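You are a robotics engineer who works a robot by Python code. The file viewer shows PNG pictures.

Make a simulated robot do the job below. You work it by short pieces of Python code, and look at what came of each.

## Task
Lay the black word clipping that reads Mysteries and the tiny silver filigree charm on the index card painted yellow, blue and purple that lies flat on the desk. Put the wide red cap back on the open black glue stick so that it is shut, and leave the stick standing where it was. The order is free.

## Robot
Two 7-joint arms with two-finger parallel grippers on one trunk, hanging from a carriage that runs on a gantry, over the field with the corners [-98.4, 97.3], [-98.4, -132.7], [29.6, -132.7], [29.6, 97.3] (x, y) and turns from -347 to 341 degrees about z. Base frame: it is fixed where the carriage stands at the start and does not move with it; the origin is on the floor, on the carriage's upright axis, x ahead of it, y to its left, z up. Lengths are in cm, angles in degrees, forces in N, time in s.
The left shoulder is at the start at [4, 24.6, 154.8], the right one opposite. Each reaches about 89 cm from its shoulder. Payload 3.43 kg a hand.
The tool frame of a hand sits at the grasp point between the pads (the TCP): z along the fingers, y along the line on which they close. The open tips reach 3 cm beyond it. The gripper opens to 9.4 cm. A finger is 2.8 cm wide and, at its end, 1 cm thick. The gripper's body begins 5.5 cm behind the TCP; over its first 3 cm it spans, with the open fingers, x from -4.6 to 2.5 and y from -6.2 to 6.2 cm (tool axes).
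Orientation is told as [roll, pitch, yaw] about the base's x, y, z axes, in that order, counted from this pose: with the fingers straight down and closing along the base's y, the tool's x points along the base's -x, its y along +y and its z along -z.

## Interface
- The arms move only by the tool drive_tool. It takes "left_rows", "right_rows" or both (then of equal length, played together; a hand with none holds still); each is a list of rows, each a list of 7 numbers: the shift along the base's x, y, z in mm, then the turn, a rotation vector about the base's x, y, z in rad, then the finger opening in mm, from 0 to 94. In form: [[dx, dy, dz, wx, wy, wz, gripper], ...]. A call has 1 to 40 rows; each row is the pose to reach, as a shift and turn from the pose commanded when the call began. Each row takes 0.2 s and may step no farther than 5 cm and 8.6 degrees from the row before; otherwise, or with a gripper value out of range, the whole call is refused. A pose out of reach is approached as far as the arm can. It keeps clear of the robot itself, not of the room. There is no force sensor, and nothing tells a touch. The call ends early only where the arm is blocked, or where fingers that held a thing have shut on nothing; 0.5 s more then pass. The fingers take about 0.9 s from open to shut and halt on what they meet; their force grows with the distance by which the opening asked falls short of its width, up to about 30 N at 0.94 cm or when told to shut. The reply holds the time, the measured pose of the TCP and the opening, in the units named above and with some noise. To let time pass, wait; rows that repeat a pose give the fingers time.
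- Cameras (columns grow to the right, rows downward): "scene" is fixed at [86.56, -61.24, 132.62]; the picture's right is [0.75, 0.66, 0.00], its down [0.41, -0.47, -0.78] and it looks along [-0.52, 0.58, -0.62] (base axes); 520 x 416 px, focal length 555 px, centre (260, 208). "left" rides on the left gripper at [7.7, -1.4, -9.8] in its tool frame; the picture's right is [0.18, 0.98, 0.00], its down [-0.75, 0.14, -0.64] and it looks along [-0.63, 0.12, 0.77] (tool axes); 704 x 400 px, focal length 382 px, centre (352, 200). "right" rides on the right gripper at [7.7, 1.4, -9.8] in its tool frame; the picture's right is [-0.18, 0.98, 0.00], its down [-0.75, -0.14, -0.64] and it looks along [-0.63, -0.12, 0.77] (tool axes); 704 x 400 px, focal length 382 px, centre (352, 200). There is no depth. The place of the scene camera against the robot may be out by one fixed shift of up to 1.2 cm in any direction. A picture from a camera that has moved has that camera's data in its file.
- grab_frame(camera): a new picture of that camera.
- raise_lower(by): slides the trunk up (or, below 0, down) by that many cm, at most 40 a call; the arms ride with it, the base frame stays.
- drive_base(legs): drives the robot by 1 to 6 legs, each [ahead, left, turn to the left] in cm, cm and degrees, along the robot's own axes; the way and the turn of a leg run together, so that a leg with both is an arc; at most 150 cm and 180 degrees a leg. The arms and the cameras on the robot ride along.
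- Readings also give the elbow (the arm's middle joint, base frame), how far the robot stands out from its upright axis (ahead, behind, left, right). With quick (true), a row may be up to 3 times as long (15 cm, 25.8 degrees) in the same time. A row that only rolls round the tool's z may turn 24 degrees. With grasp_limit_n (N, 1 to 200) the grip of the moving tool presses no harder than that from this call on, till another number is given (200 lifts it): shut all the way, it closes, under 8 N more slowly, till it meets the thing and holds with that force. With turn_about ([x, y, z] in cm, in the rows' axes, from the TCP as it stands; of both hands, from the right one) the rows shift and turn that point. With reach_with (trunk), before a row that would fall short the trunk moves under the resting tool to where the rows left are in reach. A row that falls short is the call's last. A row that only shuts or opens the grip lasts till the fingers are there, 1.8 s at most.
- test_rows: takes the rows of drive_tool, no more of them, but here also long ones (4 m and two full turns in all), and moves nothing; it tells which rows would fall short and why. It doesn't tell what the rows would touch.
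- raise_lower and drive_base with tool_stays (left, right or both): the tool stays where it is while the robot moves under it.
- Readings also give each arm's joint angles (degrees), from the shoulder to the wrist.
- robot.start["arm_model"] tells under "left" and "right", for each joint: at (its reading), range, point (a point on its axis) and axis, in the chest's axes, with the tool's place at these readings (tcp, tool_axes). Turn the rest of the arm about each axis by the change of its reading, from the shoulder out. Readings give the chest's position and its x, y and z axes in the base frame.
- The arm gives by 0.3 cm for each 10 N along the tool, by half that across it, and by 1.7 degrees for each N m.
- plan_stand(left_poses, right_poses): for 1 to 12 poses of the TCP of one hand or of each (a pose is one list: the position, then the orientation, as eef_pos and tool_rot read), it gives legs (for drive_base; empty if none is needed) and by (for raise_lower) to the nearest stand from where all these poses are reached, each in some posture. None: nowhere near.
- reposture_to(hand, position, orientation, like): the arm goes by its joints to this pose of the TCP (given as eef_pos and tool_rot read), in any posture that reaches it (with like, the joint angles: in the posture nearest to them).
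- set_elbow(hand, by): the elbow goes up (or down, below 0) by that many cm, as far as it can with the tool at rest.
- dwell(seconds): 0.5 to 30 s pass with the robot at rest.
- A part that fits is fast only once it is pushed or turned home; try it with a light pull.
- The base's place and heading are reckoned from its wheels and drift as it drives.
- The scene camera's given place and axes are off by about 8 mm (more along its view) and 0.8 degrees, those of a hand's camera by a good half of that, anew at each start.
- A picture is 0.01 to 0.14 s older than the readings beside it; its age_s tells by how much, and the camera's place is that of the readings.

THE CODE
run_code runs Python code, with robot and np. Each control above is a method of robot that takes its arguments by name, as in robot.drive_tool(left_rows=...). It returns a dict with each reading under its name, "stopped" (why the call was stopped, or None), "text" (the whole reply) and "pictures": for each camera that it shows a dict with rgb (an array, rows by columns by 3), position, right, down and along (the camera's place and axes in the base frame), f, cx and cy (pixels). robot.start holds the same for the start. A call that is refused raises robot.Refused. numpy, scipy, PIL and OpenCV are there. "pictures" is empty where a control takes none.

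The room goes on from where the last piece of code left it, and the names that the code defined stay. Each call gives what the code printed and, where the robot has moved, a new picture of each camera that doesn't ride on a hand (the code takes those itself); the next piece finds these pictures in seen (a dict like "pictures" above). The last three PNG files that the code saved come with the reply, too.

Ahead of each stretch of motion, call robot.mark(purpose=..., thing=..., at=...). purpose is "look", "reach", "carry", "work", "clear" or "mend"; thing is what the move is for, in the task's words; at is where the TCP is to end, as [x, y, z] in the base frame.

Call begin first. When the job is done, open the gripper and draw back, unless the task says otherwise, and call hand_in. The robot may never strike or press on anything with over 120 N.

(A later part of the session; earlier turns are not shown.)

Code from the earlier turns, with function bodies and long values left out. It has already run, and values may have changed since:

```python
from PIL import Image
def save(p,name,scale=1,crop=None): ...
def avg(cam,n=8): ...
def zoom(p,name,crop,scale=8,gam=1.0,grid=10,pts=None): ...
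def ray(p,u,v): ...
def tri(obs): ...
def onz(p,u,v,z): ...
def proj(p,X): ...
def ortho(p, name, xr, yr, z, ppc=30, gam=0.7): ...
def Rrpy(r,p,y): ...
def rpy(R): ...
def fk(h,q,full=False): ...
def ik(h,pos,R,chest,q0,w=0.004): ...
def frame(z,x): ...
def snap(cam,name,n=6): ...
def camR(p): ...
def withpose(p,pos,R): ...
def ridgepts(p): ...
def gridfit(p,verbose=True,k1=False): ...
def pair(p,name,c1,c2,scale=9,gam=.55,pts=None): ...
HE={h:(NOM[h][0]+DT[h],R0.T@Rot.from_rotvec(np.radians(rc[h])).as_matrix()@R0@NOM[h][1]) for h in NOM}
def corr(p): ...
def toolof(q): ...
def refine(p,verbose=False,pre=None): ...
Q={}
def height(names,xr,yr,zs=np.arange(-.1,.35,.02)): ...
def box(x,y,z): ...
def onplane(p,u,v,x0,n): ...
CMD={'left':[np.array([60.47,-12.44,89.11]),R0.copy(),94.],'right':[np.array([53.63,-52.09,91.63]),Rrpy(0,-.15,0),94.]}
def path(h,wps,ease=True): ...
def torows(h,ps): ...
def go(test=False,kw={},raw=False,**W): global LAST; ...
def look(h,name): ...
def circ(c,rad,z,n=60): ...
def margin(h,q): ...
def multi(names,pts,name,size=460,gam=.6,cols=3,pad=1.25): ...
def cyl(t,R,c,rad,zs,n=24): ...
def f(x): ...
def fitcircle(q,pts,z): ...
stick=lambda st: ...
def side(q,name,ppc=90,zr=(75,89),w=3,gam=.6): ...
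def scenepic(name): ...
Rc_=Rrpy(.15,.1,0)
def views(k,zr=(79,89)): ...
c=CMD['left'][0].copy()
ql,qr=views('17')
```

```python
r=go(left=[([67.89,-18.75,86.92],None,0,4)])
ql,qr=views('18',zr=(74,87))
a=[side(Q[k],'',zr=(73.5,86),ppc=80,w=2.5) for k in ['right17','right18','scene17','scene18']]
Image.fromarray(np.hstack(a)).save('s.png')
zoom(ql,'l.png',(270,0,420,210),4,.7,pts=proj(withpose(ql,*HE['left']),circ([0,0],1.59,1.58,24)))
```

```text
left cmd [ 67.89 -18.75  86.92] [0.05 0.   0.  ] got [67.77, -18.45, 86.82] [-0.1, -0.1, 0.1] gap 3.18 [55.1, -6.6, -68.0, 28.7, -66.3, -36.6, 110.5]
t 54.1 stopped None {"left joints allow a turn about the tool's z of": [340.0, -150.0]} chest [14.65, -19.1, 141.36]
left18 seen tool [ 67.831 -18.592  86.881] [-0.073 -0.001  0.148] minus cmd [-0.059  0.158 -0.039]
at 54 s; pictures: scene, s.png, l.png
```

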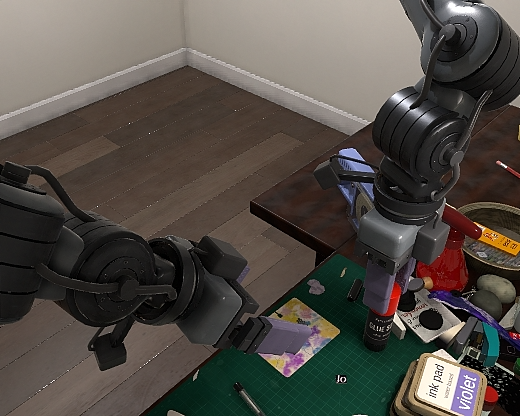

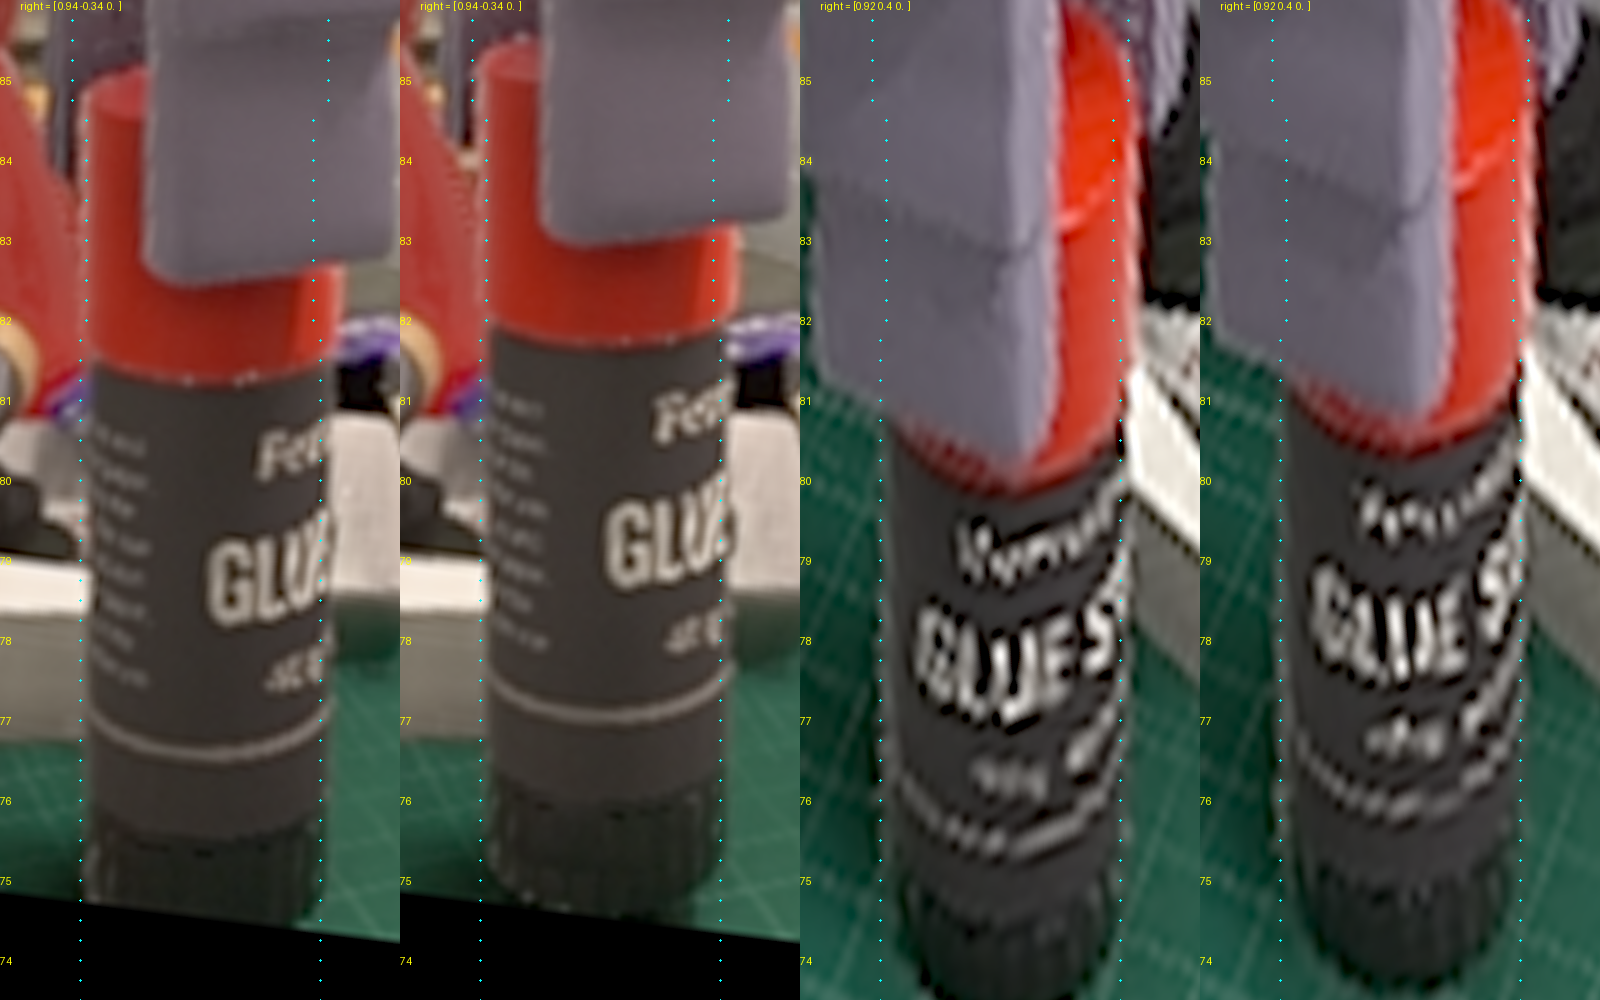

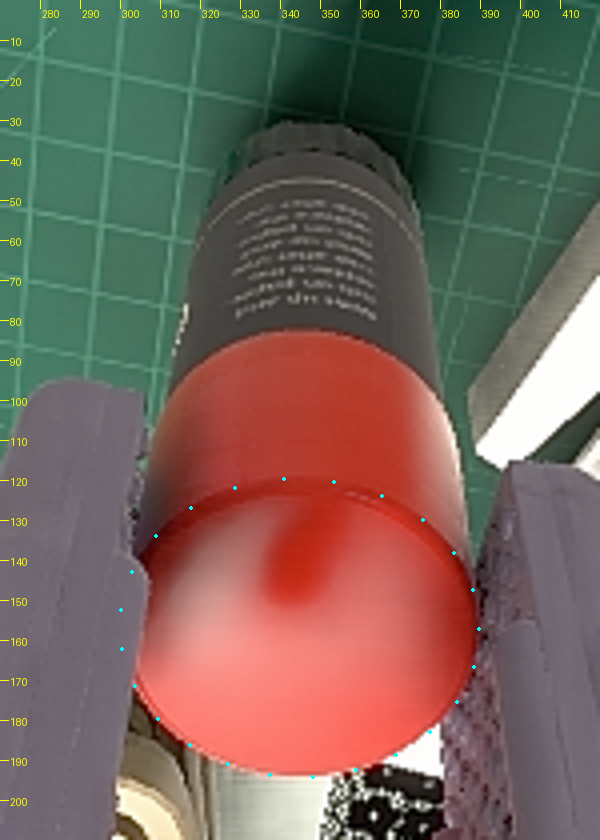

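```python
robot.mark(purpose='carry',thing='black glue stick',at=[67.9,-18.75,86.4])
r=go(left=[([67.9,-18.75,86.38],None,0,3)])
ql=look('left','left19')
end=np.array([60,-14,97.])
W=[([67.7,-18.65,90.5],None,56,4),(end,None,70,6)]
t=go(True,left=W)
if 'every row' in t['text'] and toolof(ql)[0][2]<86.55:
    robot.mark(purpose='clear',thing='black glue stick',at=list(end))
    r=go(left=[(None,None,52,1)])
    r=go(left=W)
ql=look('left','left20');qr=look('right','right20');qs=scenepic('scene20')
Image.fromarray(np.hstack([side(Q[k],'',zr=(73.5,87),ppc=70,w=2.5) for k in ['right14','right20','scene0','scene20']])).save('r.png')
a=np.hstack([np.array(Q[k]['rgb'])[130:416,160:520] for k in ['scene0','scene20']])
Image.fromarray((255*(a/255)**.8).astype(np.uint8)).resize((1584,629),Image.LANCZOS).save('s.png')
save(ql,'l.png',2)
```

```text
left cmd [ 67.9  -18.75  86.38] [0.05 0.   0.  ] got [67.83, -18.67, 86.46] [0.0, -0.1, 0.1] gap 3.18 [55.1, -7.6, -68.1, 26.5, -65.2, -36.2, 109.1]
t 55.2 stopped None {"left joints allow a turn about the tool's z of": [340.0, -150.0]} chest [14.65, -19.1, 141.37]
left19 seen tool [ 67.921 -18.656  86.486] [-0.001  0.06   0.128] minus cmd [0.021 0.094 0.106]
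every row is in reach
left cmd [ 67.9  -18.75  86.38] [0.05 0.   0.  ] got [67.93, -18.63, 86.38] [0.1, 0.0, 0.1] gap 5.15 [55.1, -7.7, -68.1, 26.2, -65.0, -36.1, 108.8]
t 55.9 stopped None {"left joints allow a turn about the tool's z of": [340.0, -150.0]} chest [14.65, -19.1, 141.36]
left cmd [ 60. -14.  97.] [0.05 0.   0.  ] got [60.23, -13.78, 97.02] [0.1, 0.1, 0.1] gap 6.96 [64.9, 16.0, -85.6, 82.0, -83.6, -23.4, 153.8]
t 58.4 stopped None {"left joints allow a turn about the tool's z of": [350.0, -10.0]} chest [14.65, -19.1, 141.37]
left20 seen tool [ 60.124 -13.834  96.955] [0.022 0.12  0.162] minus cmd [ 0.124  0.166 -0.045]
right20 seen tool [ 61.424 -34.48   90.9  ] [  0.236 -47.981  78.066] minus cmd [-0.076  0.02  -0.1  ]
at 58 s; pictures: scene, r.png, s.png, l.png
```

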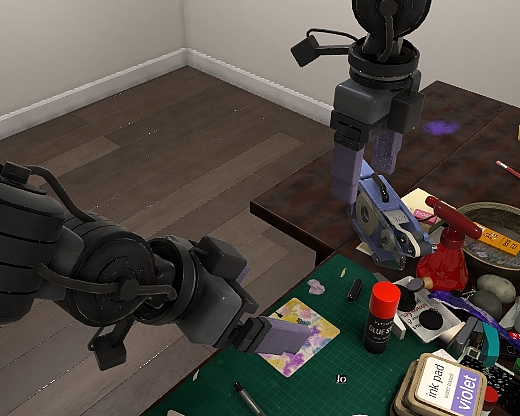

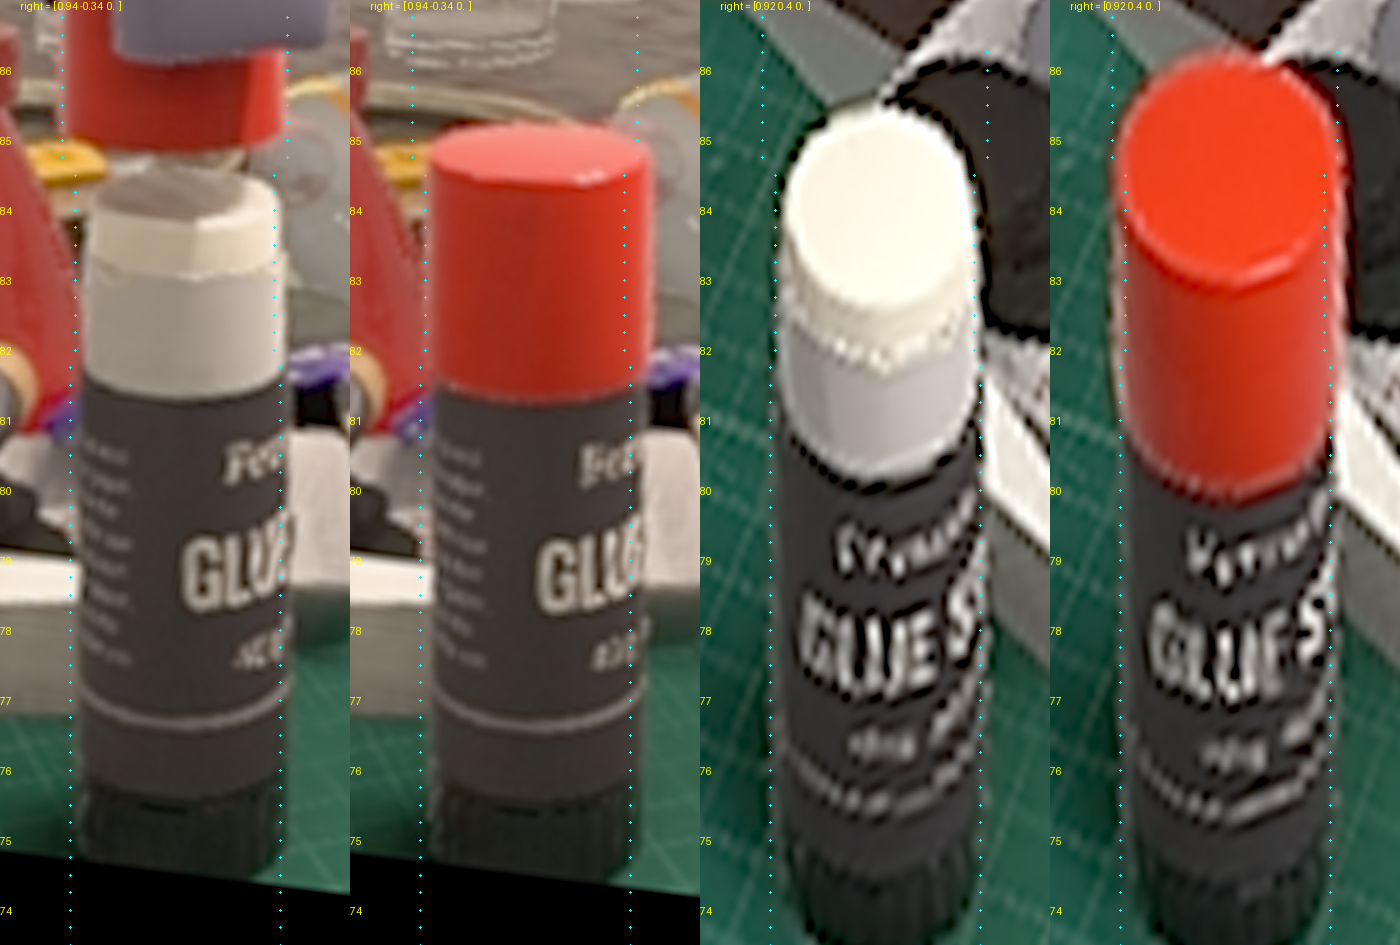

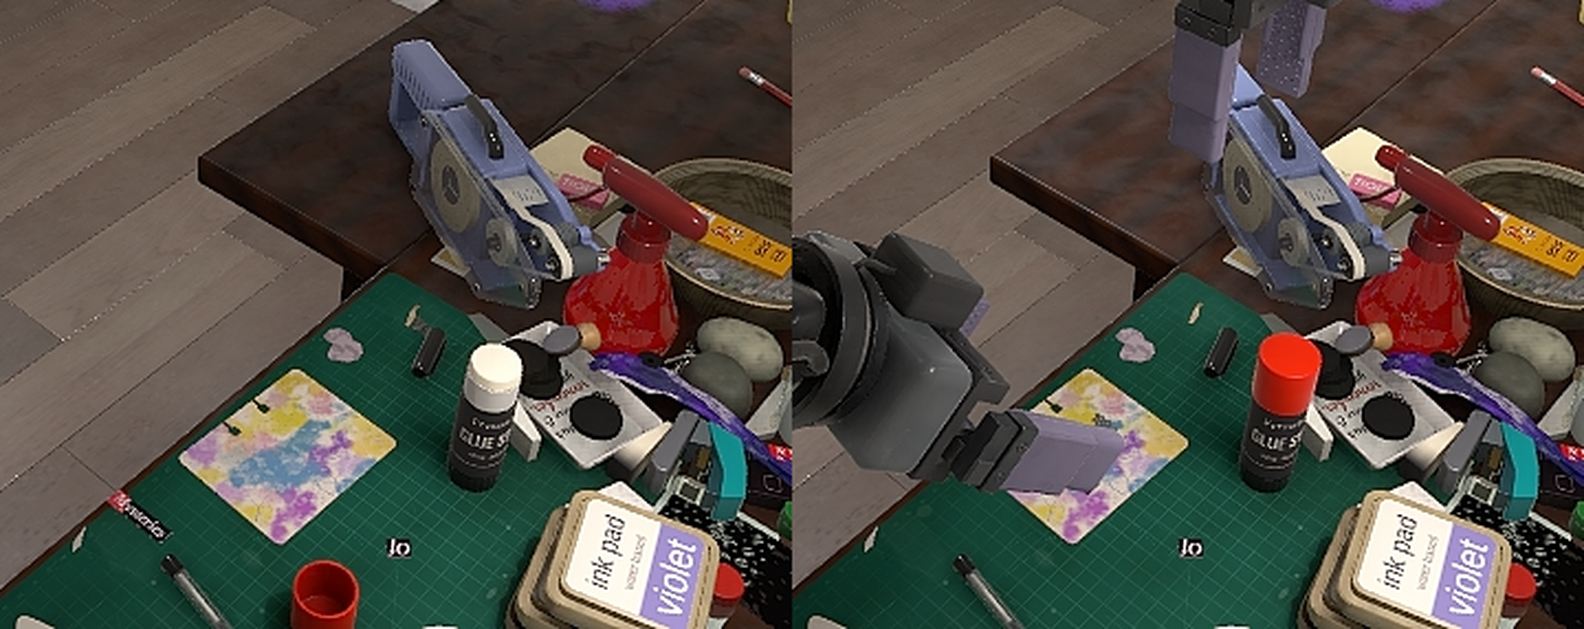

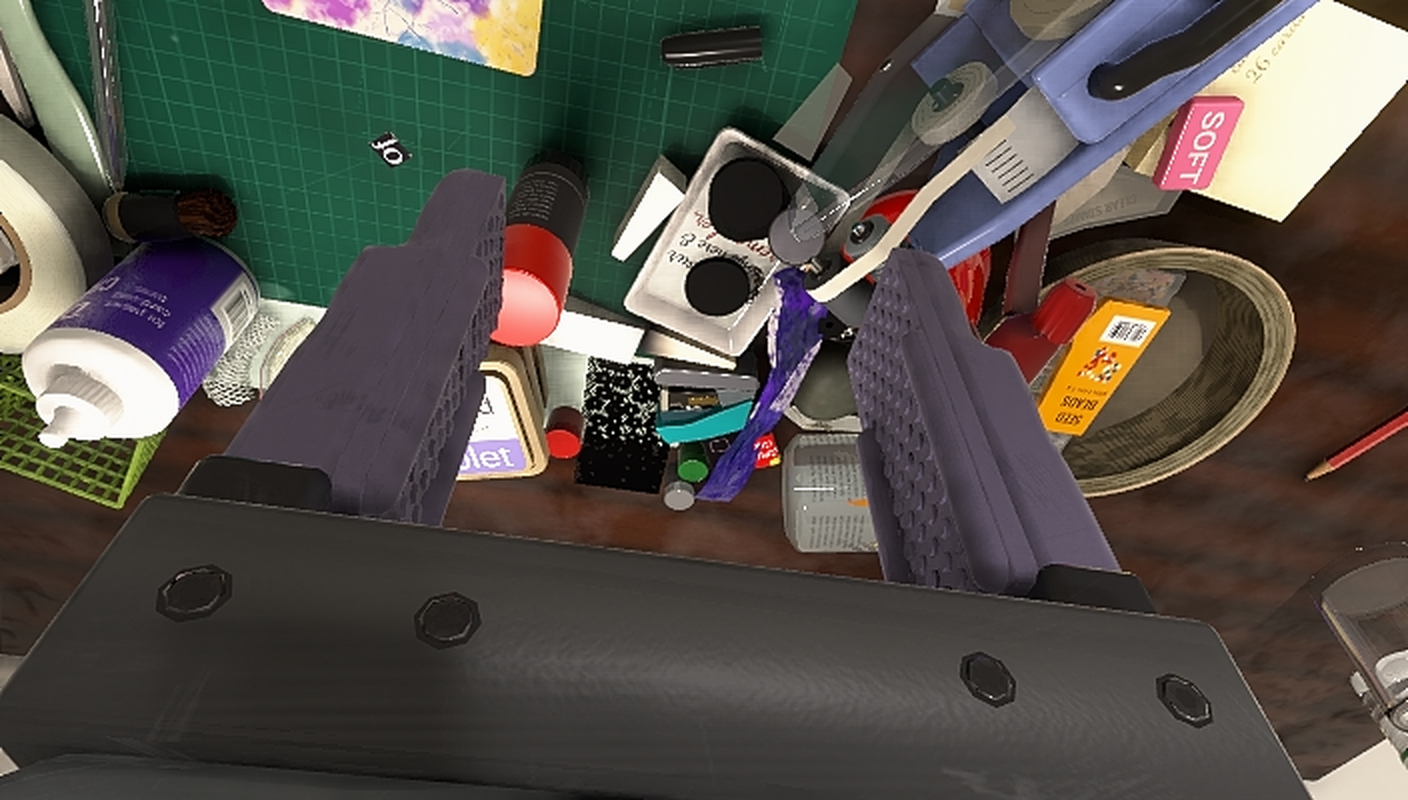

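Request:
hand_in()

```text
Handed in.
```

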